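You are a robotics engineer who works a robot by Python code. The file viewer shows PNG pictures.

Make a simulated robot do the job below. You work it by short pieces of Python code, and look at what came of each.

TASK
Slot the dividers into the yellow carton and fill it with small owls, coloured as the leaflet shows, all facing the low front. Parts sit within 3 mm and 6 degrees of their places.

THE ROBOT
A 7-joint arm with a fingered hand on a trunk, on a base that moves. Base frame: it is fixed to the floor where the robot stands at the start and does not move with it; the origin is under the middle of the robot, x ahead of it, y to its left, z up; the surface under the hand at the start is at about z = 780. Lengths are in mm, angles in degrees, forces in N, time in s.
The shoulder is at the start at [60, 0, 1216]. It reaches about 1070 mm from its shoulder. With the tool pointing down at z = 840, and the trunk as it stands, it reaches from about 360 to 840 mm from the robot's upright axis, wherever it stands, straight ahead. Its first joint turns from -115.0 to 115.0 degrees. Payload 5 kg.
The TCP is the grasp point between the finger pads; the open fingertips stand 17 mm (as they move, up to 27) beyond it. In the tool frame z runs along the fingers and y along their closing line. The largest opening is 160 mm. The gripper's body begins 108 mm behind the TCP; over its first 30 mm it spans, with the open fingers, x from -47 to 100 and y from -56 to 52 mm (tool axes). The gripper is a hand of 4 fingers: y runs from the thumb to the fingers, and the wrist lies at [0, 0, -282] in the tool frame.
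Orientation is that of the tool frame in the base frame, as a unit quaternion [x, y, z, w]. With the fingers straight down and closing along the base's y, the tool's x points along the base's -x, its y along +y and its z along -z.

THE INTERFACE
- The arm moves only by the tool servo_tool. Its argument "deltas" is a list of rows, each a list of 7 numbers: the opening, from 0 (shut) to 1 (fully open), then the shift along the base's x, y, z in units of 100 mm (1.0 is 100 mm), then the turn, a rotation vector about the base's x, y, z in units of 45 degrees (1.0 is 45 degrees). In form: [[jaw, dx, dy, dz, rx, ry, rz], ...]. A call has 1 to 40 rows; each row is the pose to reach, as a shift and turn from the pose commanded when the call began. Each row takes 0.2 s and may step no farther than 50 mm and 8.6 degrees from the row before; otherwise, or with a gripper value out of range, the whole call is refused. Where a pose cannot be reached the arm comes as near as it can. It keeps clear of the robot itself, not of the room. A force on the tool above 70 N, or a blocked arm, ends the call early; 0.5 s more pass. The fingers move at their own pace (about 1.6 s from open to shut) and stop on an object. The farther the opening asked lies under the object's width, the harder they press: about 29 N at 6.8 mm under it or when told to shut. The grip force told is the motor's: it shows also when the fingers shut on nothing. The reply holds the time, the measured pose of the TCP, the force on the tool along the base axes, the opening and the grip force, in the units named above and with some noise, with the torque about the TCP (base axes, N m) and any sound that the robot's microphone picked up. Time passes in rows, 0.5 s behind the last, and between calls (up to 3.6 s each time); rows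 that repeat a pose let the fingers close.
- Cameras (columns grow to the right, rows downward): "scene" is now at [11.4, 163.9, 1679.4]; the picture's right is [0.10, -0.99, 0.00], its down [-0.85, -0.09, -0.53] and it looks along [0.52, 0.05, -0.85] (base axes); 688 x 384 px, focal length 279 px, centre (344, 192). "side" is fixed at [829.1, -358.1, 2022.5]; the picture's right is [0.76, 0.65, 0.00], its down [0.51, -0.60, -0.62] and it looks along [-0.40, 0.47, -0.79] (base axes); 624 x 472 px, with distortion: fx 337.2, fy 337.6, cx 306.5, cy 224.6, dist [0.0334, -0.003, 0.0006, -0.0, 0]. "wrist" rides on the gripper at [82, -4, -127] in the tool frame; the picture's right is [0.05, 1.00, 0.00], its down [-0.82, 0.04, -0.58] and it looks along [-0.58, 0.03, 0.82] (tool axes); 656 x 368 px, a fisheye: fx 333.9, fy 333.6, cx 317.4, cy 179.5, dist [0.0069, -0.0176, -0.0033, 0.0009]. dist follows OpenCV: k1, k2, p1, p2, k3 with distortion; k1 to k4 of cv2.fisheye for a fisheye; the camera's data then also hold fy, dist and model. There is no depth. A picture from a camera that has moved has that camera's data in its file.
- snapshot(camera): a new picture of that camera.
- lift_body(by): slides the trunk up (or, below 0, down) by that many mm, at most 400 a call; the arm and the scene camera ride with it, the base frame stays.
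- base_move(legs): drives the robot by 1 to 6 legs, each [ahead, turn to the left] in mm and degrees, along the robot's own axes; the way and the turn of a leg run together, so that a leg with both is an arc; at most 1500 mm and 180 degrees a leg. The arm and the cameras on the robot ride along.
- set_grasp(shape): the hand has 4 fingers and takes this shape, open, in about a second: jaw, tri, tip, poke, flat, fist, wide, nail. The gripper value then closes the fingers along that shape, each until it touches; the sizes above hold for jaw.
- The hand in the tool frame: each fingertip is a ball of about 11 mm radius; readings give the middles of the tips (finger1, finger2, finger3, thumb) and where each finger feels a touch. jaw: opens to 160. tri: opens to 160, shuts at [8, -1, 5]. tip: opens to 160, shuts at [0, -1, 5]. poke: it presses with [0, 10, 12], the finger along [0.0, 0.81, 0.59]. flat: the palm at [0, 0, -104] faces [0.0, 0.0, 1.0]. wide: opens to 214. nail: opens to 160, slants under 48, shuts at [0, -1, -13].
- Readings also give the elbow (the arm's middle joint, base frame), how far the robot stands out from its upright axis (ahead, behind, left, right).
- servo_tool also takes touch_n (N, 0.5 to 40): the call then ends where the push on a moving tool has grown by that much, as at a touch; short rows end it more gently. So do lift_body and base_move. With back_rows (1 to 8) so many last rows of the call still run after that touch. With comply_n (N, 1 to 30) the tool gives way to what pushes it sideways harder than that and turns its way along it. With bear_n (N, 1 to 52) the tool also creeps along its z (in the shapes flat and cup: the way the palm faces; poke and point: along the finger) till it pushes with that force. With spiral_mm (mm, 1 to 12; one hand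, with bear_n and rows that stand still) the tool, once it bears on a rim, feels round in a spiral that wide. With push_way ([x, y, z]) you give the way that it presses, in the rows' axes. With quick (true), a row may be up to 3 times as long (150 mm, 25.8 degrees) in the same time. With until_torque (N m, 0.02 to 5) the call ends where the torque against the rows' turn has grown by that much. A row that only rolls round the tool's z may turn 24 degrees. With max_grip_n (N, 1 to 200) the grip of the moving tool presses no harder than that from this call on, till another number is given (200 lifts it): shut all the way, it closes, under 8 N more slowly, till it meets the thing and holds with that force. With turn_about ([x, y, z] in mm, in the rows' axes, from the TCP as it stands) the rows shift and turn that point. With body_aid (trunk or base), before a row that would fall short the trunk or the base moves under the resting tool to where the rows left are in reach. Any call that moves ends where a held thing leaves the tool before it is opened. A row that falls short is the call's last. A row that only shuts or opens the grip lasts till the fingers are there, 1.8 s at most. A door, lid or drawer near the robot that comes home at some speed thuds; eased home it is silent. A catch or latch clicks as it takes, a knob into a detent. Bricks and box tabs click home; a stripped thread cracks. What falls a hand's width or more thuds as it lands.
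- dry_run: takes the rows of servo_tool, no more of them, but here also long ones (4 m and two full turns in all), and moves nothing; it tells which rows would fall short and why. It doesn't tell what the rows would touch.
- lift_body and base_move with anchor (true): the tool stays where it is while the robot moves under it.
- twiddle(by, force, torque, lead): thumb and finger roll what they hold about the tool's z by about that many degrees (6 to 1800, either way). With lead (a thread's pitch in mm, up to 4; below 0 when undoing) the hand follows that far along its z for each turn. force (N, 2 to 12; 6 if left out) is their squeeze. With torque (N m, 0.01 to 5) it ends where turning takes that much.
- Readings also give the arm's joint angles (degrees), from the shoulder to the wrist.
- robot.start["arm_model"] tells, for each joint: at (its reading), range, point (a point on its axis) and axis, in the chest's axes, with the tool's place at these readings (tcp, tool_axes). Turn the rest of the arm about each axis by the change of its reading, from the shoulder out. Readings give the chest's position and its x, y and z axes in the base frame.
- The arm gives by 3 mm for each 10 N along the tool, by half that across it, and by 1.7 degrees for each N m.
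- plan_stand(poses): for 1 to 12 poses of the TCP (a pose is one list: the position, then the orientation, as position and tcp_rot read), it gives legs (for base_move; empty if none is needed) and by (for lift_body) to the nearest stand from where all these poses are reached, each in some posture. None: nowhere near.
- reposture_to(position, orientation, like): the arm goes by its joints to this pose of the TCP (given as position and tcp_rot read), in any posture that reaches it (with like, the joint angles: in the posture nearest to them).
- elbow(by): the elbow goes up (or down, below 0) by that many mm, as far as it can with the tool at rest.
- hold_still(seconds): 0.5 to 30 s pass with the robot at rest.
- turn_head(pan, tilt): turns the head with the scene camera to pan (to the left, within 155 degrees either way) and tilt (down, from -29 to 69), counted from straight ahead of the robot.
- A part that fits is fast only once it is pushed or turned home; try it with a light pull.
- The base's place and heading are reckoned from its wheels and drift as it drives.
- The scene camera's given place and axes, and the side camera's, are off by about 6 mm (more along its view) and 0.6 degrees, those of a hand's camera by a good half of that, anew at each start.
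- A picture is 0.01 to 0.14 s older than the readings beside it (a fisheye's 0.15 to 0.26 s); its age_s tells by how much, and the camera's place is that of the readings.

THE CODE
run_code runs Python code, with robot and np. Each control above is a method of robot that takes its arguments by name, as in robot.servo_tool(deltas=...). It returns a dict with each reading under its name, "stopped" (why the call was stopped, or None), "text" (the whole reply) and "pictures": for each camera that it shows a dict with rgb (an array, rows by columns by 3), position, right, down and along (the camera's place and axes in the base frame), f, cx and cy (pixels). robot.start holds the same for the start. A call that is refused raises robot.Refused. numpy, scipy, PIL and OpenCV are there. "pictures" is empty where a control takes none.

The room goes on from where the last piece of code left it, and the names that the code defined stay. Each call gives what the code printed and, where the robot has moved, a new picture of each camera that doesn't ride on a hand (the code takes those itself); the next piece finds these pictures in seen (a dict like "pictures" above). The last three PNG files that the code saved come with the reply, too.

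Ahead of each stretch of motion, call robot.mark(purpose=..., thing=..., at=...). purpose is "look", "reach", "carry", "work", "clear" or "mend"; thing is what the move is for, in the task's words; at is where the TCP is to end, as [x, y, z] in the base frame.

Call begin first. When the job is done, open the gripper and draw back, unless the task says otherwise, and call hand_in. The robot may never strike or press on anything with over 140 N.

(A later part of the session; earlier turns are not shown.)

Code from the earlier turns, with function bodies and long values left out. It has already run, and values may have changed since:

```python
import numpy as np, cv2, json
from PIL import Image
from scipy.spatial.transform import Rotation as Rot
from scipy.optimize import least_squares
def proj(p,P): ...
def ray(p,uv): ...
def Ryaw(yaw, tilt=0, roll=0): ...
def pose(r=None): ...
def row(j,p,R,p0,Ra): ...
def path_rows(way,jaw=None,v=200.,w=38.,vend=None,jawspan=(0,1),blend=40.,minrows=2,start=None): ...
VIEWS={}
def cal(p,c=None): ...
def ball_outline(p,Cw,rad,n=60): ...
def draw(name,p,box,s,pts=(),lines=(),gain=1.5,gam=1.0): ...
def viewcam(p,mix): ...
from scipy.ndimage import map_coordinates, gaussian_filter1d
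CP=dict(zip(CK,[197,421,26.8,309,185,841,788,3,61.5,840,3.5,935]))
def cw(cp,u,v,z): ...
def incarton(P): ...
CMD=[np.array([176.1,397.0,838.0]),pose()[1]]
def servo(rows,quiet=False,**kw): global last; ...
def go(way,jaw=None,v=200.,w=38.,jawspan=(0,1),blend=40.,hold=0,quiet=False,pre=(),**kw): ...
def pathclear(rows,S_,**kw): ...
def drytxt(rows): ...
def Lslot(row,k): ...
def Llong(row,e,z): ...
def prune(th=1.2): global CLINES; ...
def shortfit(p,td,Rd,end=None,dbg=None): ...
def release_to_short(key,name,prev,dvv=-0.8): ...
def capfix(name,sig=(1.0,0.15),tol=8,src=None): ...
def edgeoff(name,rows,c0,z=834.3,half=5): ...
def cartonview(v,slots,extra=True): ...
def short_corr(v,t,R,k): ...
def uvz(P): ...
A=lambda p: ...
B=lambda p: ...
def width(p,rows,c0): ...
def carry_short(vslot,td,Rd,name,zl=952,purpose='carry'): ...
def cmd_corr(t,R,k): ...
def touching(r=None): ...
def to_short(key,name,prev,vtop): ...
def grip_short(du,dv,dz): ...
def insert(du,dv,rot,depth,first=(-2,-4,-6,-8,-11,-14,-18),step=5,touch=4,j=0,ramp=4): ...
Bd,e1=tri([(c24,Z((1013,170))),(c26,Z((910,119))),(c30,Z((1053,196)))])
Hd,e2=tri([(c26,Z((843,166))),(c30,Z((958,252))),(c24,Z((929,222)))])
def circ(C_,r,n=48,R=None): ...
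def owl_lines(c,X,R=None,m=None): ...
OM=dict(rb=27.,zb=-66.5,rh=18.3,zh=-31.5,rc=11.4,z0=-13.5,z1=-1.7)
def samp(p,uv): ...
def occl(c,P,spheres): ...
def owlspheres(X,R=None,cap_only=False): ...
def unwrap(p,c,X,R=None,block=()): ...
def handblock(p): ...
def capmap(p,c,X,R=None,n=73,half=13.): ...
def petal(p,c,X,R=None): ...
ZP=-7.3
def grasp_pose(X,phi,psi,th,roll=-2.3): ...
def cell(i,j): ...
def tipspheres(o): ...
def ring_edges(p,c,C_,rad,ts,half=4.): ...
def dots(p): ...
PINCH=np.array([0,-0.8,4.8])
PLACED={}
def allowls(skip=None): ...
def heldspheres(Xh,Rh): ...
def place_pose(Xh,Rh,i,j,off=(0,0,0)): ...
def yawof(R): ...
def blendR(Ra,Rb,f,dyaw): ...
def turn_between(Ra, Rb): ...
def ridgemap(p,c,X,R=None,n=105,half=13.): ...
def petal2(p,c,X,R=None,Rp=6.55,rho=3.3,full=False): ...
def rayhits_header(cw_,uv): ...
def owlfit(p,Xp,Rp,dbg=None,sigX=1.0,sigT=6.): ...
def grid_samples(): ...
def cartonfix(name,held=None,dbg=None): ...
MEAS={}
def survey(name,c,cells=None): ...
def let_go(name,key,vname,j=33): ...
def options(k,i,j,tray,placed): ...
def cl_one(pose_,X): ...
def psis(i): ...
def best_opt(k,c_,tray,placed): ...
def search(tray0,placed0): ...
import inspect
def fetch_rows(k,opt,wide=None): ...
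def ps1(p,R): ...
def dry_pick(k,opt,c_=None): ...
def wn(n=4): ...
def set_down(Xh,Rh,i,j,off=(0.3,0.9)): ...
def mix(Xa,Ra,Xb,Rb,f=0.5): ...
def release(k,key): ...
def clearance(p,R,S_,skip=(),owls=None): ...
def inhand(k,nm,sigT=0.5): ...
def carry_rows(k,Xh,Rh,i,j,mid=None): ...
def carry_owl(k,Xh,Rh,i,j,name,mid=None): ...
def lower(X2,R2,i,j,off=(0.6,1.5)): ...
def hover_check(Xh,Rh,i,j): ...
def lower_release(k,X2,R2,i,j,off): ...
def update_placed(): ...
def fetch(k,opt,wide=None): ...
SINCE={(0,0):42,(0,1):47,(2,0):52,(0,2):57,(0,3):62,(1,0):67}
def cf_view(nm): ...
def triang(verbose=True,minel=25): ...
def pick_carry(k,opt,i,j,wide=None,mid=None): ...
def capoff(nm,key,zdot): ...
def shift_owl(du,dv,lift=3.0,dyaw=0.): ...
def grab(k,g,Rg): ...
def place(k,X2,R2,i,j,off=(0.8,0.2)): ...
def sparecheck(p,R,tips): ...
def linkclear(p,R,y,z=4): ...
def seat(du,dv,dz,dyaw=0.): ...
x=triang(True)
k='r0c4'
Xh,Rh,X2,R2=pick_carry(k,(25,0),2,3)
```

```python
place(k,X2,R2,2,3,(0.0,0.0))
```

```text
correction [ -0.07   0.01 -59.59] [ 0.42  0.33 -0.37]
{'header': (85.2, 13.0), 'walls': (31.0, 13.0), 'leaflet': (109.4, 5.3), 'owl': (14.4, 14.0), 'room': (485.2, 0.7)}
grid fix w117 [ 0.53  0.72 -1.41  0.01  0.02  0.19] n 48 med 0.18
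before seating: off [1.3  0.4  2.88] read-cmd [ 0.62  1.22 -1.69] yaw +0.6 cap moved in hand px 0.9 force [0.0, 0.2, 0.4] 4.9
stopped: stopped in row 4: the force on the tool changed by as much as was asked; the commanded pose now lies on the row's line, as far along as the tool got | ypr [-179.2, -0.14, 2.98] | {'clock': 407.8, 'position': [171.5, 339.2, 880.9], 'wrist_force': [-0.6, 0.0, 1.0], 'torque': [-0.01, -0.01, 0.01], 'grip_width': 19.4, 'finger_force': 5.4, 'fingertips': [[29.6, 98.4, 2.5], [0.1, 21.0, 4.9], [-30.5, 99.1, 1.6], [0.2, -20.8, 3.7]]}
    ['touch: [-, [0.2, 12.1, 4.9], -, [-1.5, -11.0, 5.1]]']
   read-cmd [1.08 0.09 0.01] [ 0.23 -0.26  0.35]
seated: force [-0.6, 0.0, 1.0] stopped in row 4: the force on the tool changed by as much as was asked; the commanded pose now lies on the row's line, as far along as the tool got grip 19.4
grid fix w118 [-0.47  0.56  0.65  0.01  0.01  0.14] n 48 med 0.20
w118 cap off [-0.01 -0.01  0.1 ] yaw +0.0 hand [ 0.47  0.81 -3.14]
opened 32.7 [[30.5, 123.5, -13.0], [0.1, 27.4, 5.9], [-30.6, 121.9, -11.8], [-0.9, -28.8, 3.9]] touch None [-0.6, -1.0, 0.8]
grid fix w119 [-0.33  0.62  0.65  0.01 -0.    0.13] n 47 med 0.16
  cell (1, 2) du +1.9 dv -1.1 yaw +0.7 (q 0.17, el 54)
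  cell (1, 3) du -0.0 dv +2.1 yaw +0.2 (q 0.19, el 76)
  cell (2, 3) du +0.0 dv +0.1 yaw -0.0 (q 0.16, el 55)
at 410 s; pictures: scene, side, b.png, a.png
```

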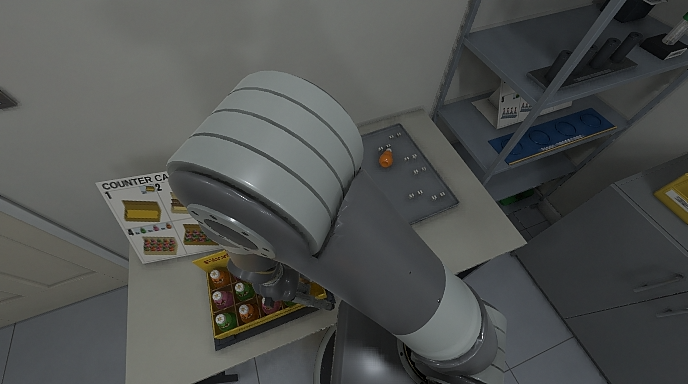

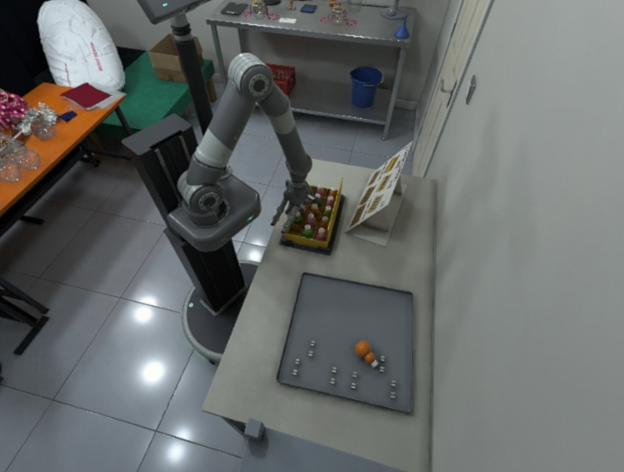

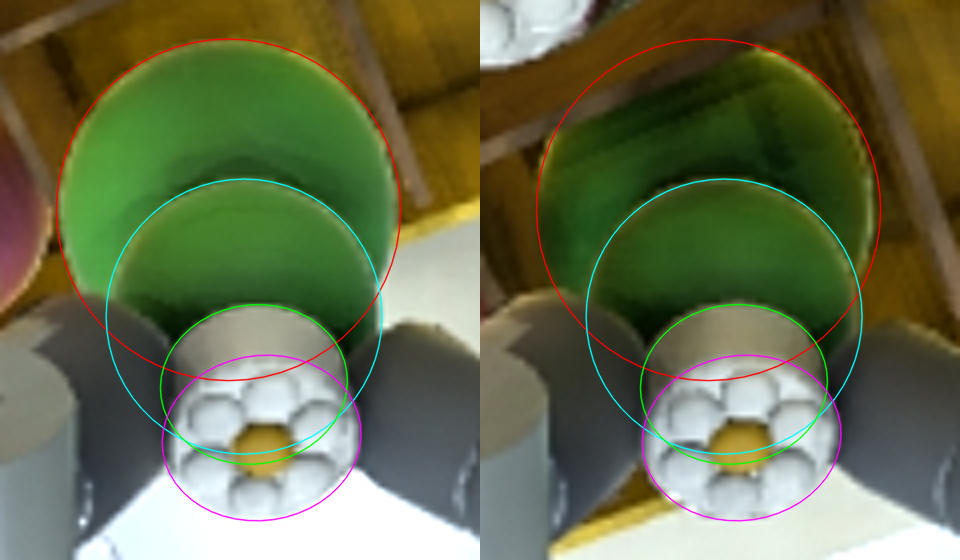

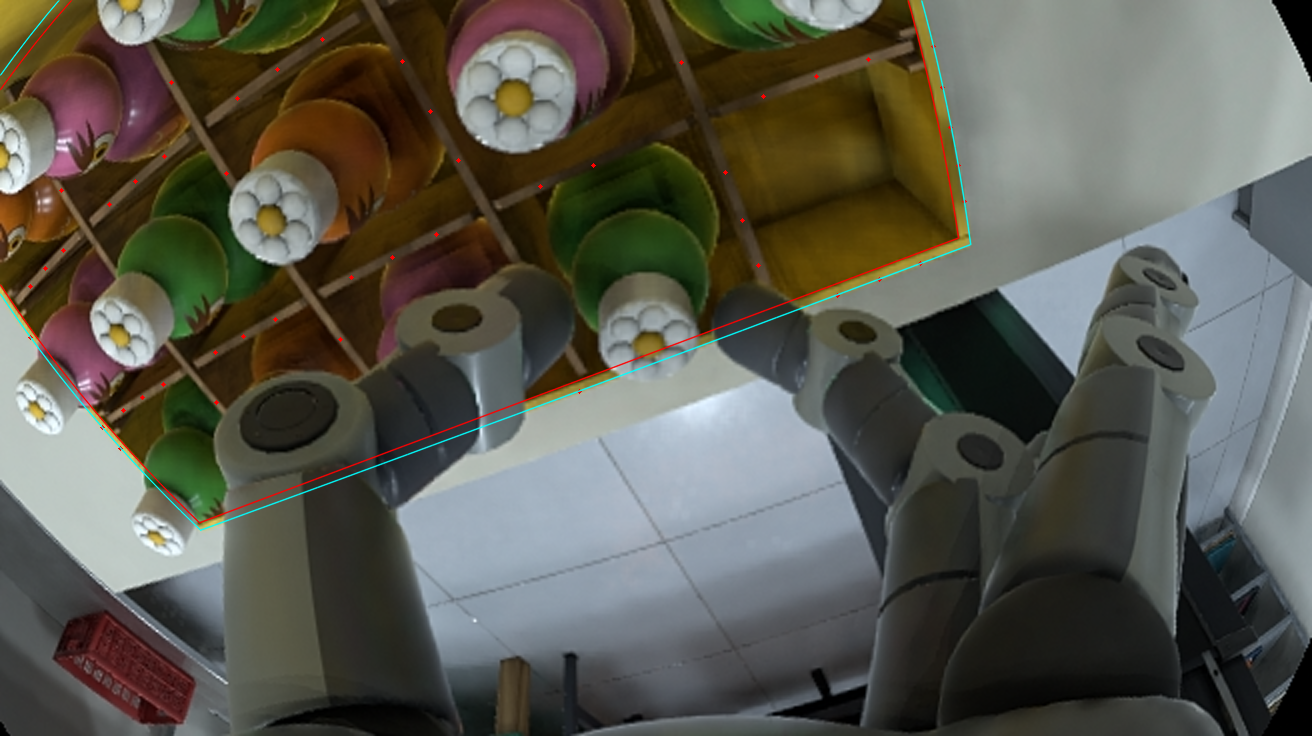

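```python
print(OM,Bd,Hd)
OW0={'r0c0':[433.99,150.78,875.1],'r0c1':[493.6,207.63,875.],'r0c2':[573.21,228.2,875.27],'r0c3':[642.7,267.79,875.],'r0c4':[712.18,306.76,875.],'r1c0':[471.14,84.02,874.99],'r1c1':[540.74,122.99,874.93],'r1c3':[680.04,200.69,874.96],'r1c4':[770.47,244.32,875.01],'r2c0':[512.57,12.64,874.94],'r2c1':[578.11,55.78,874.94],'r2c3':[717.27,133.41,875.02],'r2c4':[814.21,163.59,875.01]}
OW0={k_:np.array(v) for k_,v in OW0.items()}
FV=['w43','w48','w53','w58','w68','w73','w87','w95','w108','w114']; FC={}
ims=[]
for v in FV:
    c,m=capfix(v,src=OW0); FC[v]=c; uv=proj(c,(np.array(Bd).ravel()+np.array(Hd).ravel())/2)[0]; x0,y0=int(np.clip(uv[0]-60,0,536)),int(np.clip(uv[1]-50,0,268))
    ims.append(draw(None,VIEWS[v],(x0,y0,x0+120,y0+100),3,lines=[ball_outline(c,np.array(Bd).ravel(),26.7,60),ball_outline(c,np.array(Hd).ravel(),18.3,60)],gain=1.6)); print(v,list(m))
Image.fromarray(np.vstack([np.hstack(ims[:5]),np.hstack(ims[5:])])).save('a.png')
```

```text
{'rb': 26.7, 'zb': -66.5, 'rh': 18.3, 'zh': -31.5, 'rc': 11.4, 'z0': -13.5, 'z1': -1.7} [721.2   71.17 809.13] [754.44  66.53 796.57]
w43 ['r1c0', 'r1c1', 'r1c3', 'r1c4', 'r2c0', 'r2c1', 'r2c3', 'r2c4']
w48 ['r0c2', 'r0c3', 'r0c4', 'r1c3', 'r1c4', 'r2c4']
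w53 ['r0c1', 'r0c4', 'r1c3', 'r1c4', 'r2c3']
w58 ['r0c2', 'r1c0', 'r1c1', 'r1c3', 'r2c0', 'r2c3']
w68 ['r0c0', 'r1c1', 'r1c3', 'r2c0']
w73 ['r0c1', 'r0c2', 'r1c0', 'r1c3']
w87 ['r0c0', 'r1c0']
w95 ['r0c2']
w108 ['r0c0']
w114 ['r0c4']
at 410 s; pictures: a.png
```

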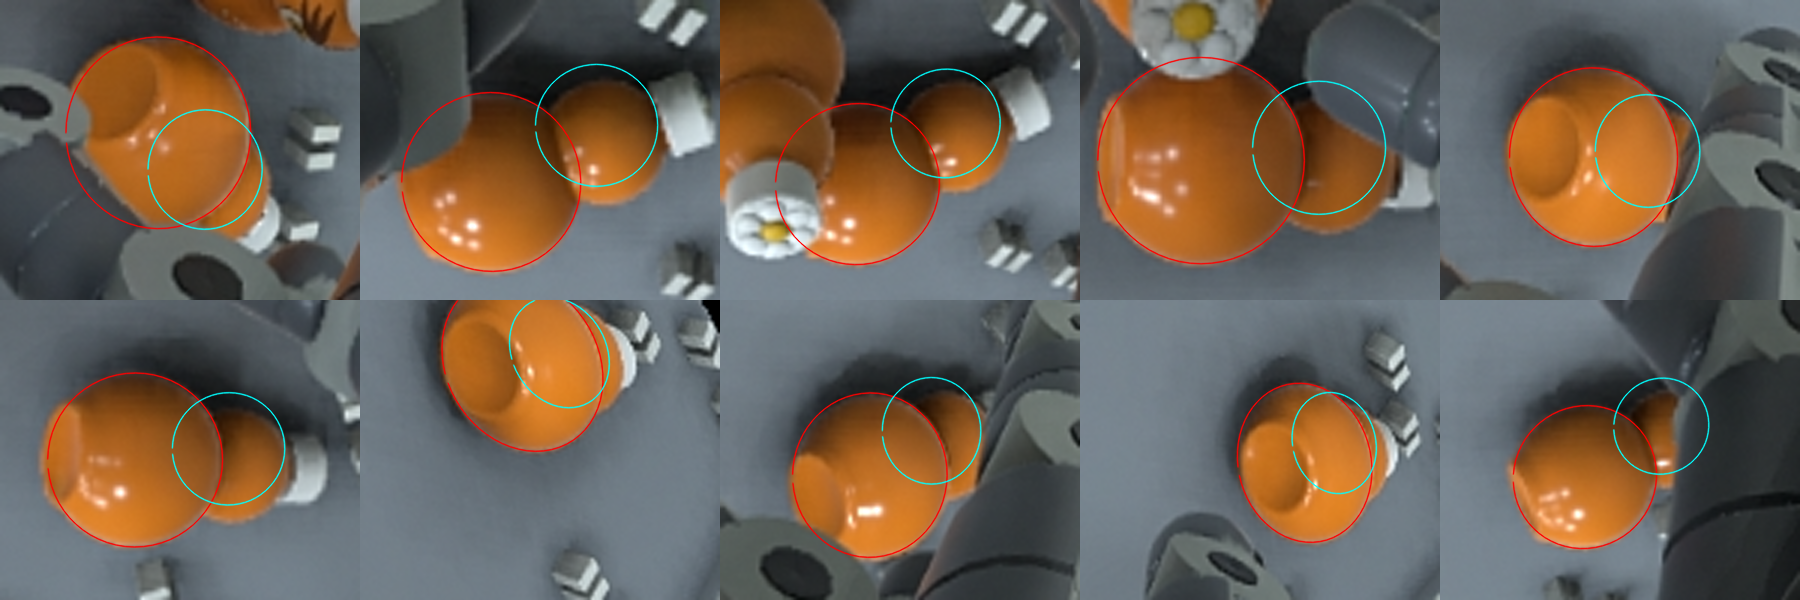

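```python
def orange_mask(v):
    a=np.asarray(VIEWS[v]['rgb'],float); return (a[...,0]-a[...,2])/np.maximum(a.sum(2),30)
def fit_lying(views,B0,az0,el0):
    x=np.r_[B0,az0,el0]
    ax=lambda x:np.array([np.cos(np.radians(x[4]))*np.cos(np.radians(x[3])),np.cos(np.radians(x[4]))*np.sin(np.radians(x[3])),np.sin(np.radians(x[4]))])
    for half in(6.,4.,2.5):
        obs=[]
        for v in views:
            c=FC[v]; om=orange_mask(v)
            for off,rad,oo,orad in((0,26.7,35,18.3),(35,18.3,0,26.7)):
                C_=x[:3]+off*ax(x); e=ring_edges(VIEWS[v],c,C_,rad,range(0,360,6),half)
                if not len(e): continue
                cen=proj(c,C_)[0]; nv=(e-cen)/np.linalg.norm(e-cen,axis=1)[:,None]
                i_=map_coordinates(om,[(e-2.5*nv)[:,1],(e-2.5*nv)[:,0]],order=1); o_=map_coordinates(om,[(e+2.5*nv)[:,1],(e+2.5*nv)[:,0]],order=1)
                ok=(i_>0.3)&(o_<0.1)
                for q in ray(c,e[ok]) if ok.any() else []: obs.append((c['position'],q,off,rad))
        O=np.array([o[0] for o in obs]); Q=np.array([o[1] for o in obs]); F_=np.array([o[2] for o in obs]); RD=np.array([o[3] for o in obs])
        def f(x):
            C_=x[:3]+F_[:,None]*ax(x)-O; L=np.linalg.norm(C_,axis=1); return (np.arccos((Q*C_).sum(1)/L)-np.arcsin(RD/L))*334
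        s=least_squares(f,x,loss='cauchy',f_scale=0.7); x=s.x
    print(x,len(obs),(F_>0).sum(),np.median(abs(s.fun))); return x[:3],ax(x)
Bf,af=fit_lying(['w43','w48','w53','w58','w68','w73','w95','w114'],np.array([721.2,71.2,809.3]),-13,-13.5); Hf=Bf+35*af; print(Bf,Hf,af)
ims=[]
for v in FV:
    c=FC[v]; uv=proj(c,(Bf+Hf)/2)[0]; x0,y0=int(np.clip(uv[0]-60,0,536)),int(np.clip(uv[1]-50,0,268))
    ims.append(draw(None,VIEWS[v],(x0,y0,x0+120,y0+100),3,lines=[ball_outline(c,Bf,26.7,60),ball_outline(c,Hf,18.3,60),proj(c,[Bf-25*af,Bf+66*af])],gain=1.6))
Image.fromarray(np.vstack([np.hstack(ims[:5]),np.hstack(ims[5:])])).save('a.png')
# top view at the blocks' height
def topview(v,z=799.5,x0=600,x1=900,y0=-130,y1=170,s=3):
    xs,ys=np.meshgrid(np.arange(x0,x1,1/s),np.arange(y1,y0,-1/s)); P=np.c_[xs.ravel(),ys.ravel(),np.full(xs.size,z)]
    uv=proj(FC[v],P); a=np.asarray(VIEWS[v]['rgb'],float)
    im=np.stack([map_coordinates(a[...,ch],[uv[:,1],uv[:,0]],order=1) for ch in range(3)],-1).reshape(*xs.shape,3)*1.4
    im=np.clip(im,0,255).astype(np.uint8); im[::50*s,:]=(255,0,0); im[:,::50*s]=(255,0,0); return im
Image.fromarray(np.hstack([topview('w48'),topview('w58')])).save('b.png')
```

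```text
[720.19  70.75 808.75 -10.18  -9.68] 491 187 0.6187325675662
[720.19  70.75 808.75] [754.15  64.65 802.87] [ 0.97 -0.17 -0.17]
at 410 s; pictures: a.png, b.png
```

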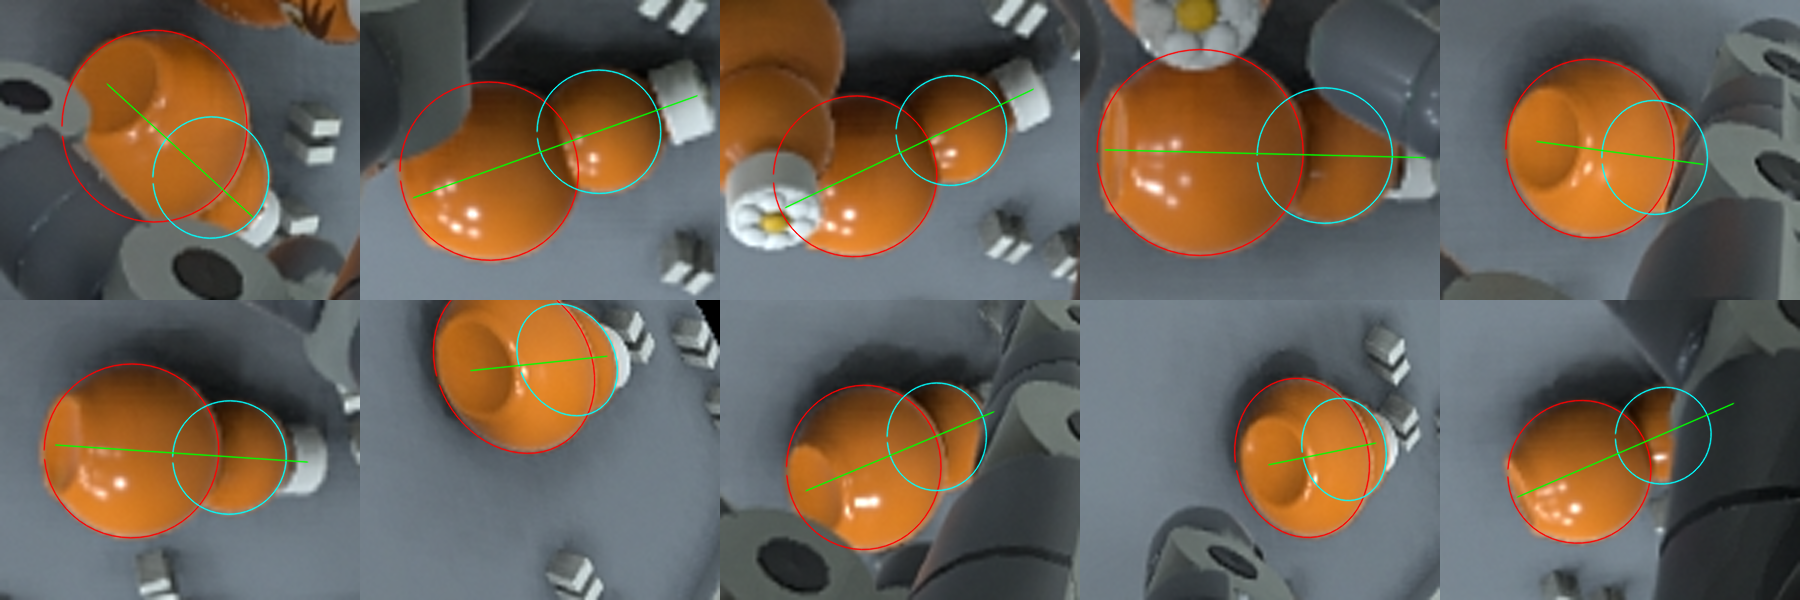

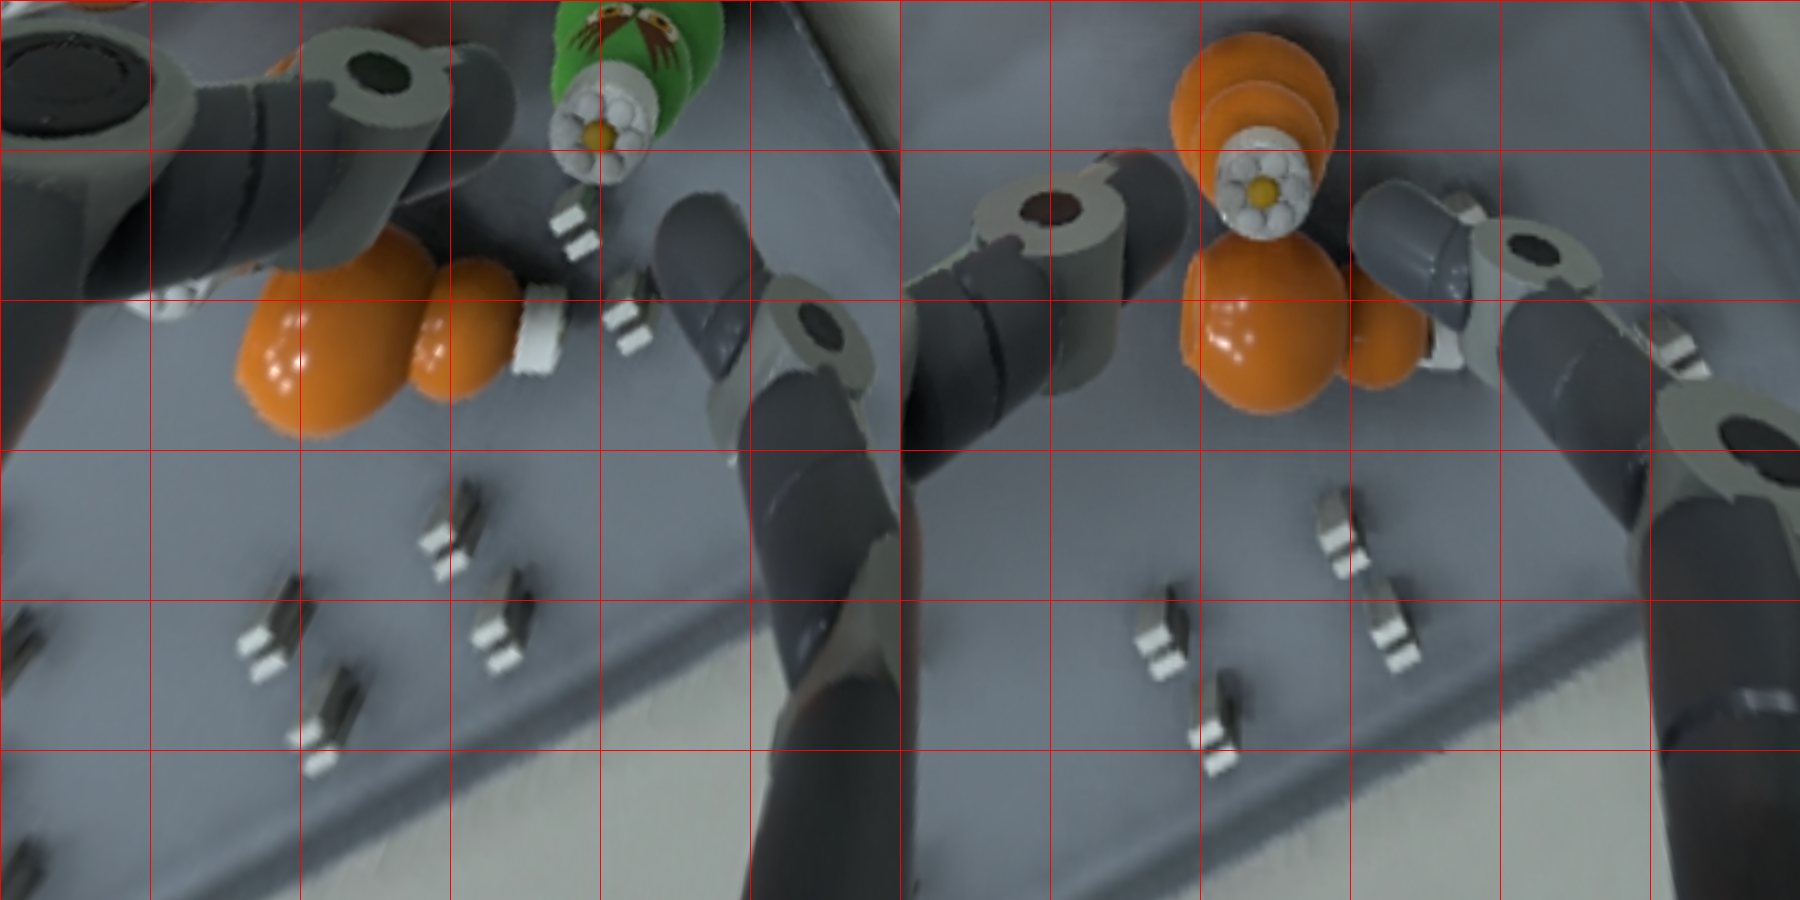

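```python
FLOOR=783.0; Hf=np.array([754.2,64.8,802.0]); AZF=-10.3; af=np.array([np.cos(np.radians(12))*np.cos(np.radians(AZF)),np.cos(np.radians(12))*np.sin(np.radians(AZF)),-np.sin(np.radians(12))])
BLK=[(791.7,92.7),(809.3,61.3),(747.7,-14.3),(765.7,-45),(687.3,-48),(704,-79.3),(860,51),(842,82)]
print(PINCH,ZP)
def headgrasp(tau,rho,up=2.5):
    R=Rot.from_rotvec(-rho*af,degrees=True)*Ryaw(AZF-180,-tau,-2.3)
    if R.apply([0,1,0])[2]<0: R=Rot.from_rotvec(rho*af,degrees=True)*Ryaw(AZF-180,-tau,-2.3)
    return Hf+[0,0,up]-R.apply(PINCH),R
def lowclear(p,R,S_):
    Pw=p+R.apply(S_[:,:3]); fl=(Pw[:,2]-S_[:,3]-FLOOR).min()
    bl=min((np.hypot(np.maximum(np.hypot(Pw[:,0]-b[0],Pw[:,1]-b[1])-9,0),np.maximum(Pw[:,2]-799.5,0))-S_[:,3]).min() for b in BLK)
    return round(float(fl),1),round(float(bl),1)
def tipS(o):
    S_=list(tipspheres(o))
    for x_ in(-30,30):
        for t in np.linspace(0,1,6): S_.append([x_,95-11*t,5-29*t,11+t])
    return np.array(S_)
lat=np.cross(af,[0,0,1.]); lat/=np.linalg.norm(lat)
for tau,rho in[(10,10),(15,10),(15,12),(20,12),(25,14)]:
    g,Rg=headgrasp(tau,rho); p,Ra=CMD[0].copy(),CMD[1]
    Q=Rot.from_rotvec((80+tau)*lat,degrees=True); Re_=Q*Rg; S0=np.array([715,150,FLOOR+60.]); pe_=S0-Re_.apply(PINCH)
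    Qh=Rot.from_rotvec((40+tau/2)*lat,degrees=True)
    way=[(p+[0,0,75],Ra),(cw(CP,15,-230,962),Ra),(g+[0,0,72],Rg),(g,Rg),(g+[-15,30,60],Qh*Rg),(pe_+[0,0,20],Re_),(pe_,Re_),(pe_-50*Re_.apply([0,0,1.])+[0,0,20],Re_)]
    rows=[row(0.2,q,R,p,Ra) for q,R in way]
    print(tau,rho,g,'clear',lowclear(g,Rg,tipS(47)),lowclear(pe_,Re_,tipS(47)),'lean %.0f'%np.degrees(np.arccos(Q.apply(af)[2])),Re_.apply([0,0,1.]),robot.dry_run(deltas=[[float(x) for x in r_] for r_ in rows])['text'].split('fingertips')[0][:500])
```

```text
[ 0.  -0.8  4.8] -7.3
10 10 [755.07  64.89 809.29] clear (1.7, 8.9) (9.6, 82.7) lean 12 [ 0.91 -0.38 -0.17] would fall short: row 6 (row 6: the arm would meet the robot's body; short by 14.0 mm and 11.0 degrees; another posture of the arm reaches the last pose; with body_aid the robot looks for a place from which the rows are in reach)

15 10 [755.48  64.81 809.2 ] clear (1.7, 6.3) (9.8, 82.8) lean 7 [ 0.91 -0.38 -0.17] would fall short: row 4 (row 4: the arm is stretched; short by 61.0 mm and 0.0 degrees; another posture of the arm reaches the last pose; with body_aid the robot looks for a place from which the rows are in reach)

15 12 [755.51  64.98 809.18] clear (0.5, 9.6) (9.7, 84.5) lean 7 [ 0.89 -0.41 -0.17] would fall short: row 3, 4 (row 3: the arm is stretched; short by 5.0 mm and 0.0 degrees; another posture of the arm reaches the last pose; with body_aid the robot looks for a place from which the rows are in reach)

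20 12 [755.9   64.9  809.06] clear (0.5, 7.0) (10.0, 84.3) lean 2 [ 0.89 -0.41 -0.17] would fall short: row 3, 4 (row 3: the arm is stretched; short by 26.0 mm and 1.0 degrees; another posture of the arm reaches the last pose; with body_aid the robot looks for a place from which the rows are in reach)

25 14 [756.31  64.98 808.88] clear (-0.6, 7.7) (10.5, 85.0) lean 3 [ 0.88 -0.44 -0.18] would fall short: row 3, 4, 5, 6, 7, 8 (row 3: the arm is stretched; short by 47.0 mm and 3.0 degrees; another posture of the arm reaches the last pose; with body_aid the robot looks for a place from which the rows are in reach)
at 410 s; pictures: scene, side
```

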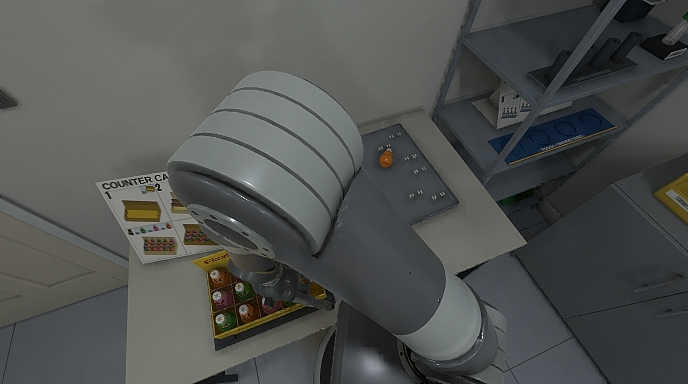

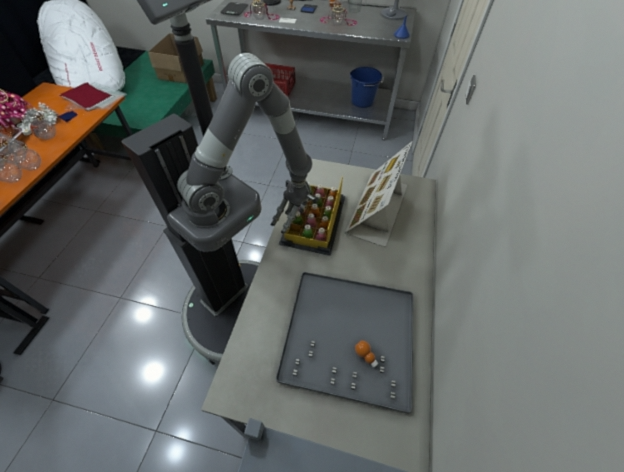

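```python
g,Rg=headgrasp(10,8,3.2); print(g,lowclear(g,Rg,tipS(47)))
p,Ra=CMD[0].copy(),CMD[1]
def right_way(S0,yo,ang=95,g=None,Rg=None,n=4):
    way=[]; P0=g+Rg.apply(PINCH); S0=np.r_[S0,FLOOR+60.]
    for f in np.arange(1,n+1)/n:
        R=Rot.from_euler('z',yo*f,degrees=True)*Rot.from_rotvec(ang*f*lat,degrees=True)*Rg
        P=P0+(S0-P0)*f; P[2]=P0[2]+(S0[2]+22-P0[2])*min(1,1.6*f); way.append((P-R.apply(PINCH),R))
    return way,S0
for S in[(715,150),(750,150),(760,110),(735,110),(770,180),(740,210)]:
    for yo in(0,15,30):
        w,S0=right_way(np.array(S,float),yo,95,g,Rg); Re_=w[-1][1]; pe_=S0-Re_.apply(PINCH)
        way=[(p+[0,0,75],Ra),(cw(CP,15,-230,962),Ra),(g+[0,0,72],Rg),(g,Rg)]+w+[(pe_,Re_),(pe_-35*Re_.apply([0,0,1.])+[0,0,20],Re_)]
        rows=[row(0.2,q,R,p,Ra) for q,R in way]
        print(S,yo,lowclear(pe_,Re_,tipS(47)),'wrist',np.round(pe_-282*Re_.apply([0,0,1.])),robot.dry_run(deltas=[[float(x) for x in r_] for r_ in rows])['text'].split('fingertips')[0][:130].strip())
```

```text
[755.05  64.72 809.99] (3.6, 6.3)
(715, 150) 0 (-2.8, 77.0) wrist [447. 250. 867.] would fall short: row 8 (row 8: the arm would meet the robot's body; short by 9.0 mm and 8.0 degrees; another posture of the arm r
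(715, 150) 15 (-2.8, 57.1) wrist [431. 177. 867.] every row is in reach
(715, 150) 30 (-2.8, 33.2) wrist [433. 103. 867.] every row is in reach
(750, 150) 0 (-2.8, 55.3) wrist [482. 250. 867.] would fall short: row 8 (row 8: the arm would meet the robot's body; short by 13.0 mm and 14.0 degrees; another posture of the arm
(750, 150) 15 (-2.8, 35.4) wrist [466. 177. 867.] every row is in reach
(750, 150) 30 (-2.8, 21.4) wrist [468. 103. 867.] every row is in reach
(760, 110) 0 (-2.8, 25.6) wrist [492. 210. 867.] every row is in reach
(760, 110) 15 (-2.8, 7.4) wrist [476. 137. 867.] every row is in reach
(760, 110) 30 (-2.8, 6.9) wrist [478.  63. 867.] every row is in reach
(735, 110) 0 (-2.8, 34.3) wrist [467. 210. 867.] every row is in reach
(735, 110) 15 (-2.8, 20.7) wrist [451. 137. 867.] every row is in reach
(735, 110) 30 (-2.8, 6.0) wrist [453.  63. 867.] every row is in reach
(770, 180) 0 (-2.8, 40.2) wrist [502. 280. 867.] would fall short: row 8 (row 8: the arm would meet the robot's body; short by 19.0 mm and 16.0 degrees; another posture of the arm
(770, 180) 15 (-2.8, 18.8) wrist [486. 207. 867.] every row is in reach
(770, 180) 30 (-2.8, 4.8) wrist [488. 133. 867.] every row is in reach
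(740, 210) 0 (-2.8, 73.5) wrist [472. 310. 867.] would fall short: row 8, 9, 10 (row 8: the arm would meet the robot's body; short by 25.0 mm and 16.0 degrees; another posture of
(740, 210) 15 (-2.8, 49.0) wrist [456. 237. 867.] every row is in reach
(740, 210) 30 (-2.8, 27.0) wrist [458. 163. 867.] every row is in reach
at 410 s; pictures: scene, side
```

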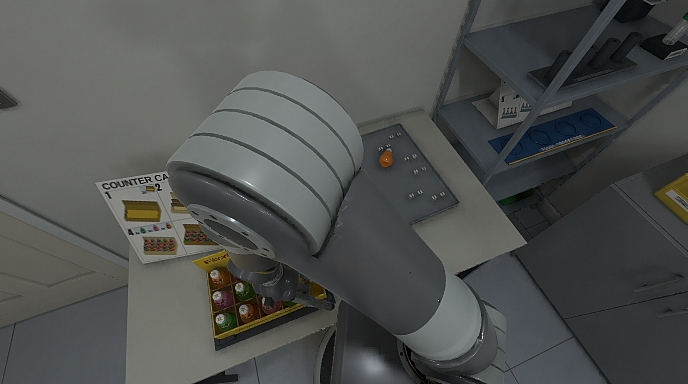

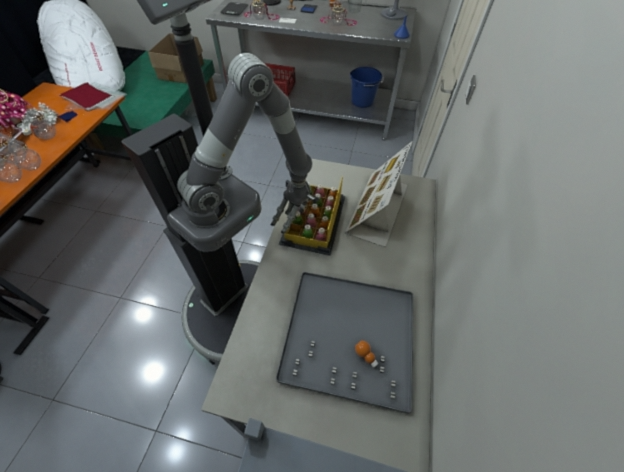

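```python
update_placed(); p,Ra=CMD[0].copy(),CMD[1]; u0,v0,_=incarton(p)[0]; dy=turn_between(Ra,Rg)
P=[p+[0,0,50],cw(CP,u0+10,v0-45,p[2]+76),cw(CP,15,-230,958),g+[0,0,80]]
way=[(q,blendR(Ra,Rg,f,dy)) for q,f in zip(P,[0,0,0.1,1])]+[(g+[0,0,32],Rg)]
rows=path_rows(way,47/160,v=220,w=40,blend=22,start=tuple(CMD),jawspan=(0.4,0.6))
print(len(rows),dy,pathclear(rows,tipspheres(33),owls=PLACED),drytxt(rows+[row(47/160,g,Rg,p,Ra)]))
assert drytxt(rows).startswith('every') and not touching()
robot.mark(purpose='mend',thing='fallen orange owl',at=list(g))
r=servo(rows+[rows[-1]]*2); nm=wn(6); FC[nm]=cal(viewcam(VIEWS[nm],0.7)); c=FC[nm]
draw('a.png',VIEWS[nm],(0,0,656,368),2,lines=[ball_outline(c,Hf-35*af,26.7,60),ball_outline(c,Hf,18.3,60)],gain=1.4)
print(r['text'])
```

```text
21 -10.461029951363912 {'header': (60.2, 7.7), 'walls': (26.7, 0.0), 'leaflet': (109.5, 2.7), 'owl': (3.5, 0.0), 'room': (84.7, 21.0)} every row is in reach
stopped: None | ypr [170.27, -10.33, 10.36] | {'clock': 414.4, 'position': [758.1, 64.5, 842.3], 'wrist_force': [0.2, -0.3, 1.1], 'torque': [0.01, -0.01, -0.01], 'grip_width': 45.6, 'finger_force': 0.0, 'fingertips': [[30.5, 123.5, -13.0], [0.0, 33.8, 7.4], [-29.8, 119.3, -10.7], [0.4, -36.8, 4.1]]}
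   read-cmd [ 3.05 -0.22  0.31] [-0.06  0.33  0.31]
clock: 414.4
position: [758.1, 64.5, 842.3]
tcp_rot: [0.989, -0.076, -0.097, 0.082]
wrist_force: [0.2, -0.3, 1.1]
mean force: [0.35, -0.03, -0.1]
torque: [0.01, -0.01, -0.01]
grip_width: 45.6
finger_force: 0.0
shape: tip
fingertips: [[30.5, 123.5, -13.0], [0.0, 33.8, 7.4], [-29.8, 119.3, -10.7], [0.4, -36.8, 4.1]]
joint angles: [-12.7, 81.0, -15.8, 34.3, -19.0, 93.8, 76.2]
elbow: [441.1, 77.5, 1240.7]
joints allow a turn about the tool's z of: [100.0, -260.0]
trunk travel left (down, up): [-827.0, 163.0]
robot x, y, heading: [-2.2, 1.5, 0.1]
stands out: [893.0, 302.0, 345.0, 345.0]
chest position: [0.1, 0.7, 1217.4]
chest axes: [[1.0, 0.0, -0.0001], [0.0, 1.0, -0.0001], [0.0001, 0.0001, 1.0]]
head pan, tilt: [5.8, 58.3]
at 414 s; pictures: scene, side, a.png
```

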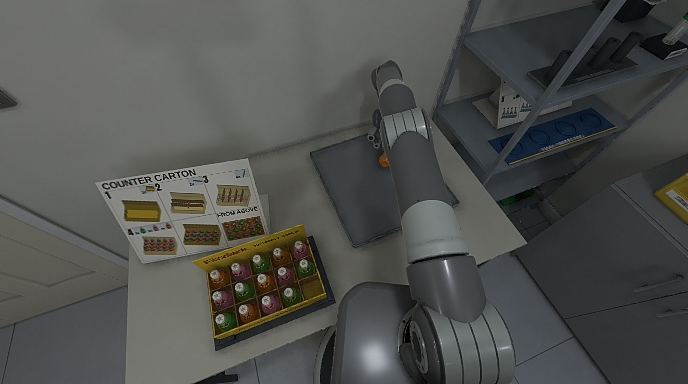

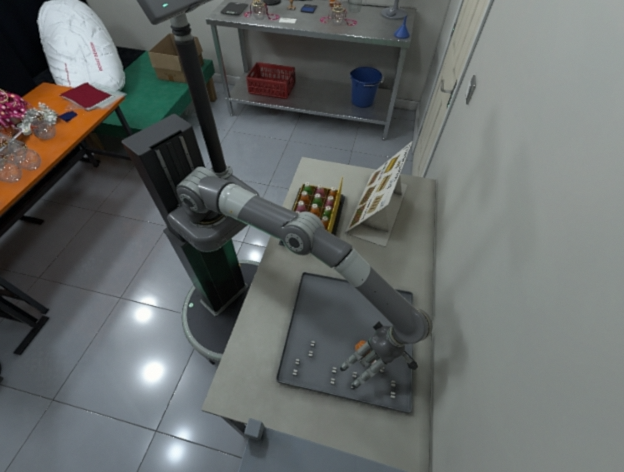

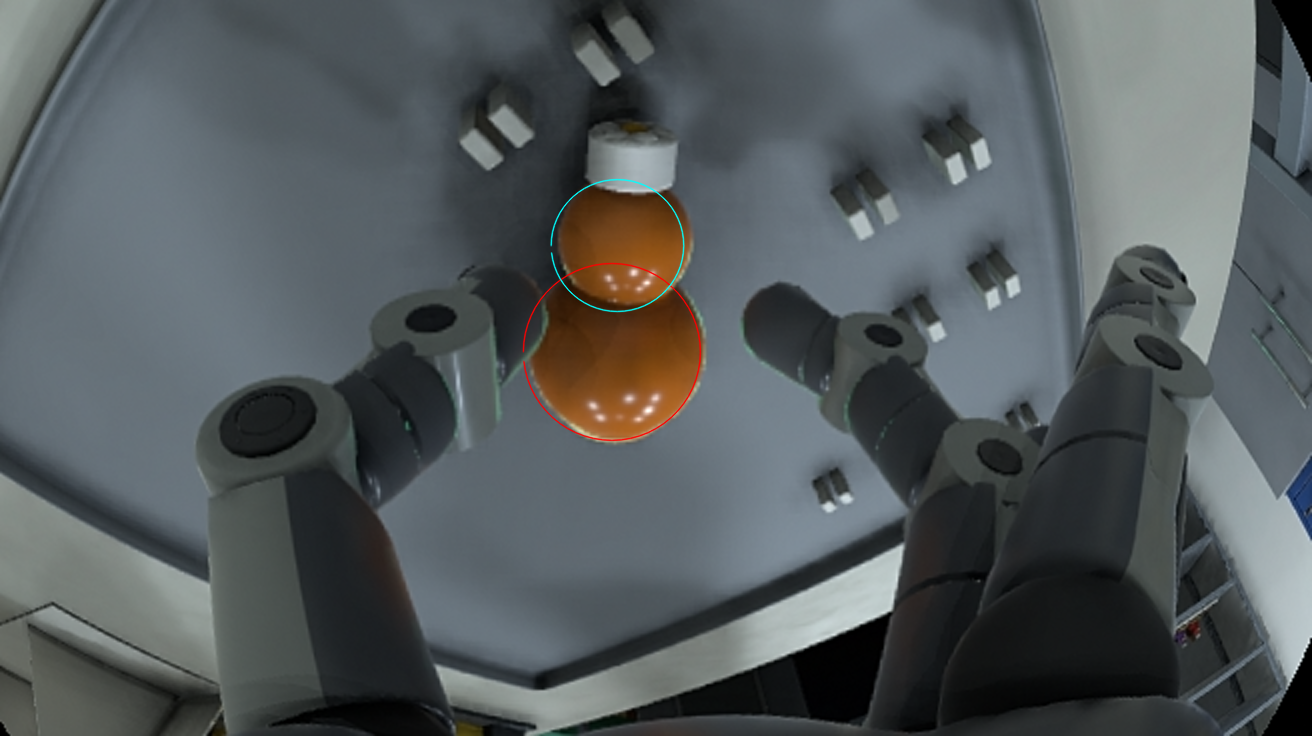

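```python
def fit_two(v,c,B0,a0,zfix=None,sigB=4.,sigA=6.):
    om=orange_mask(v); e1=np.cross(a0,[0.3,0.5,0.8]); e1/=np.linalg.norm(e1); e2=np.cross(a0,e1); x=np.r_[B0,0,0]
    def ax(x): a=a0+np.radians(x[3])*e1+np.radians(x[4])*e2; return a/np.linalg.norm(a)
    for half in(7.,4.,2.5):
        obs=[];pts=[]
        for off,rad in((0,26.7),(35,18.3)):
            C_=x[:3]+off*ax(x); e=ring_edges(VIEWS[v],c,C_,rad,range(0,360,4),half)
            if not len(e): continue
            cen=proj(c,C_)[0]; nv=(e-cen)/np.linalg.norm(e-cen,axis=1)[:,None]
            i_=map_coordinates(om,[(e-3*nv)[:,1],(e-3*nv)[:,0]],order=1); o_=map_coordinates(om,[(e+2.5*nv)[:,1],(e+2.5*nv)[:,0]],order=1); ok=(i_>0.25)&(o_<0.1)
            pts+=list(e[ok])
            for q in ray(c,e[ok]) if ok.any() else []: obs.append((q,off,rad))
        Q=np.array([o[0] for o in obs]); F_=np.array([o[1] for o in obs]); RD=np.array([o[2] for o in obs])
        def f(x):
            C_=x[:3]+F_[:,None]*ax(x)-c['position']; L=np.linalg.norm(C_,axis=1)
            return np.r_[(np.arccos((Q*C_).sum(1)/L)-np.arcsin(RD/L))*334/1.5,(x[:3]-B0)/sigB,x[3:]/sigA,[] if zfix is None else [(x[2]-zfix[0])/0.3,(x[2]+35*ax(x)[2]-zfix[1])/0.3]]
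        s=least_squares(f,x,loss='soft_l1'); x=s.x
    fit_two.pts=np.array(pts); print('edges',len(obs),(F_>0).sum(),'med',np.median(abs(s.fun[:len(obs)]))*1.5); return x[:3],ax(x)
B1,a1=fit_two(nm,c,Hf-35*af,af,(809.2,801.8)); H1=B1+35*a1; print(B1,H1,a1,np.degrees(np.arctan2(a1[1],a1[0])))
B2,a2=fit_two(nm,c,Hf-35*af,af); print(B2,B2+35*a2,a2)
draw('a.png',VIEWS[nm],(240,40,400,240),5,pts=[fit_two.pts],lines=[ball_outline(c,B1,26.7,60),ball_outline(c,H1,18.3,60),proj(c,[B1,B1+66.5*a1])],gain=1.8)
```

```text
edges 102 42 med 0.8004756144517917
[721.19  69.5  808.69] [754.85  62.99 801.62] [ 0.96 -0.19 -0.2 ] -10.94371242840048
edges 108 46 med 0.7256657780589169
[718.73  69.19 806.66] [751.6   62.24 796.84] [ 0.94 -0.2  -0.28]
at 414 s; pictures: a.png
```

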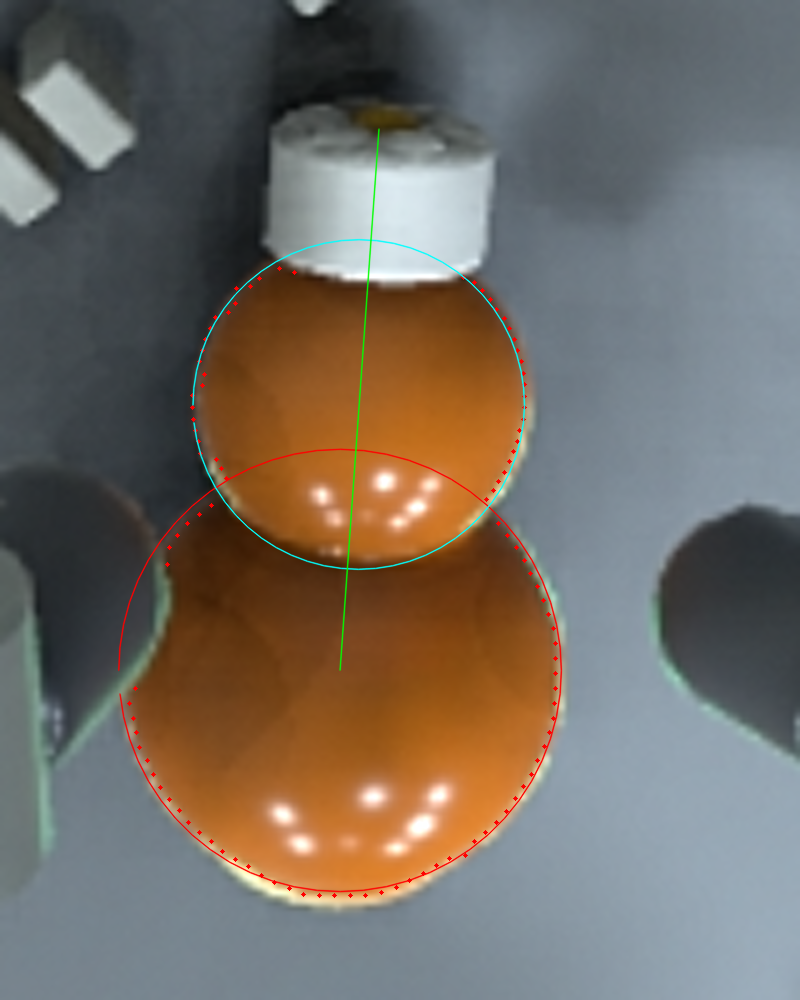

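```python
Hf=np.array([754.4,62.6,801.5]); g,Rg=headgrasp(10,8,3.2); print(g,lowclear(g,Rg,tipS(47)))
r=go([(g+[-0.8,0,0],Rg)],v=45,touch_n=2.5); nm=wn(6); c=cal(viewcam(VIEWS[nm],0.7))
B2,a2=fit_two(nm,c,Hf-35*a1,a1,(809.2,801.8)); pr,Rr=pose(); print('head in tool',Rr.inv().apply(B2+35*a2-pr),'tips',r['fingertips'])
draw('a.png',VIEWS[nm],(200,60,440,300),4,pts=[fit_two.pts],lines=[ball_outline(c,B2,26.7,60),ball_outline(c,B2+35*a2,18.3,60)],gain=1.8)
```

```text
[755.25  62.52 809.49] (3.1, 5.6)
stopped: stopped in row 7: the force on the tool changed by as much as was asked; the commanded pose now lies on the row's line, as far along as the tool got | ypr [170.19, -10.23, 10.13] | {'clock': 416.7, 'position': [755.5, 62.4, 812.4], 'wrist_force': [0.1, 0.2, 1.7], 'torque': [0.02, 0.02, -0.01], 'grip_width': 46.2, 'finger_force': 0.0, 'fingertips': [[30.5, 123.5, -13.0], [0.0, 33.8, 7.4], [-29.8, 119.3, -10.7], [0.4, -36.8, 4.1]]}
    ['touch: [-, -, -, [8.4, -40.2, 18.9]]']
   read-cmd [ 1.   -0.31  0.04] [0.15 0.19 0.18]
edges 108 41 med 0.6687175289245698
head in tool [-1.9  -1.6  12.67] tips [[30.5, 123.5, -13.0], [0.0, 33.8, 7.4], [-29.8, 119.3, -10.7], [0.4, -36.8, 4.1]]
at 417 s; pictures: scene, side, a.png
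```

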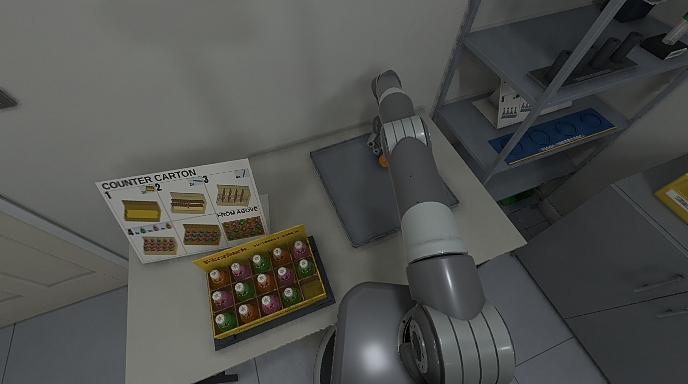

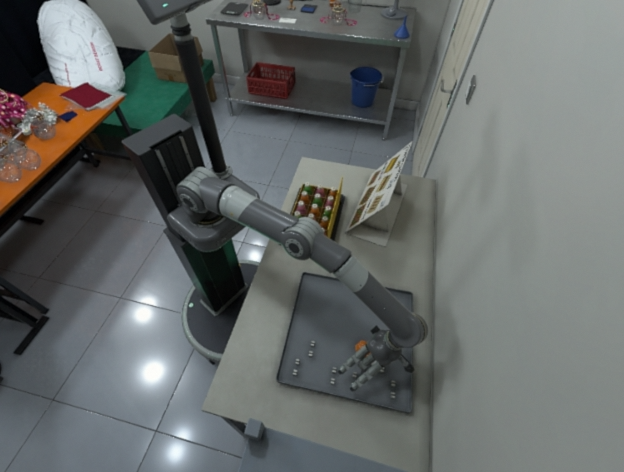

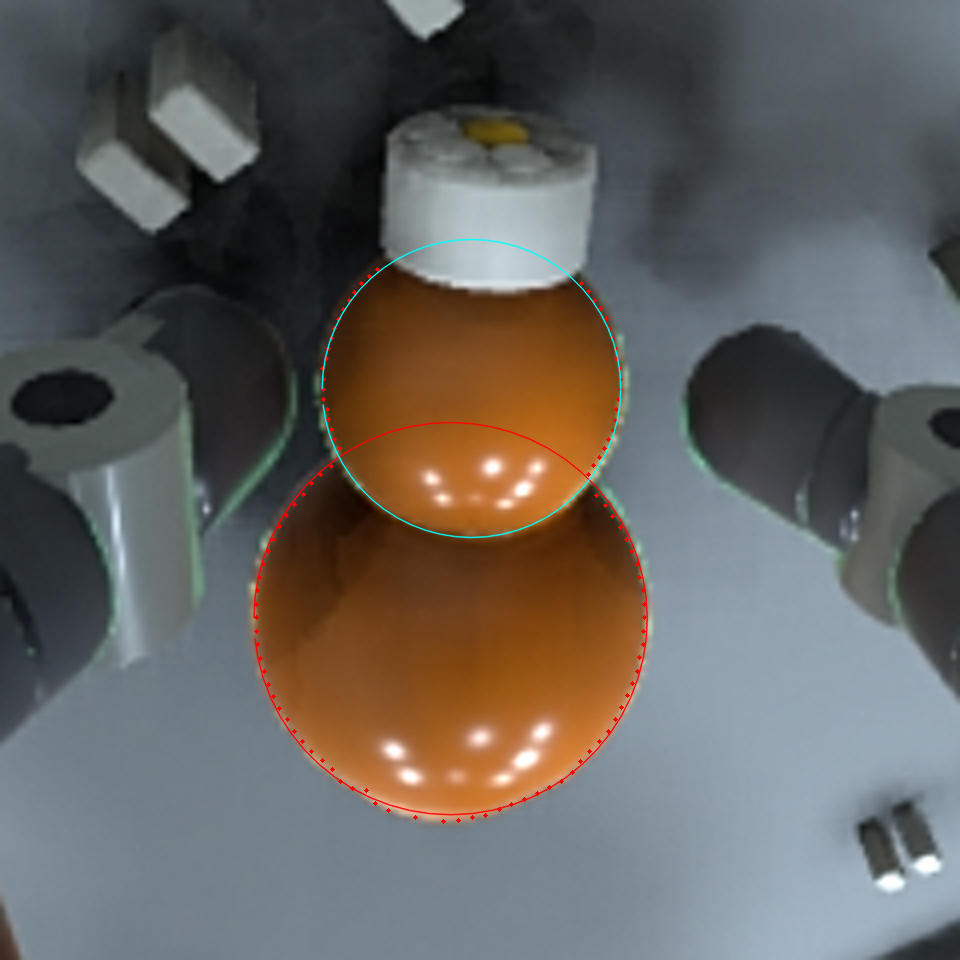

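```python
r=servo([[0,0,0.003,-0.006,0,0,0]]+[[0,0,0.006,-0.012,0,0,0]]*3,max_grip_n=10); nm=wn(6); c=cal(viewcam(VIEWS[nm],0.7))
B3,a3=fit_two(nm,c,B2,a2,(809.2,801.8)); pr,Rr=pose(); print('head in tool',Rr.inv().apply(B3+35*a3-pr),'axis',Rr.inv().apply(a3),B3,a3)
draw('a.png',VIEWS[nm],(200,60,440,300),4,pts=[fit_two.pts],lines=[ball_outline(c,B3,26.7,60),ball_outline(c,B3+35*a3,18.3,60)],gain=1.8)
```

```text
stopped: None | ypr [170.28, -10.35, 10.25] | {'clock': 418.8, 'position': [754.5, 63.0, 809.6], 'wrist_force': [0.2, -0.1, -0.4], 'torque': [0.0, 0.0, 0.0], 'grip_width': 32.0, 'finger_force': 10.0, 'fingertips': [[29.9, 102.8, 0.6], [-0.1, 24.1, 6.8], [-30.0, 103.5, 1.0], [-0.6, -27.2, 4.5]]}
    ['touch: [-, [1.3, 16.8, 4.9], -, [0.8, -18.8, 3.7]]']
   read-cmd [ 0.   -0.31 -1.56] [0.06 0.32 0.3 ]
edges 91 26 med 1.1204697817949467
head in tool [-1.41  1.04  9.52] axis [ 1.    0.09 -0.02] [717.51  69.5  805.8 ] [ 0.96 -0.25 -0.14]
at 419 s; pictures: scene, side, a.png
```

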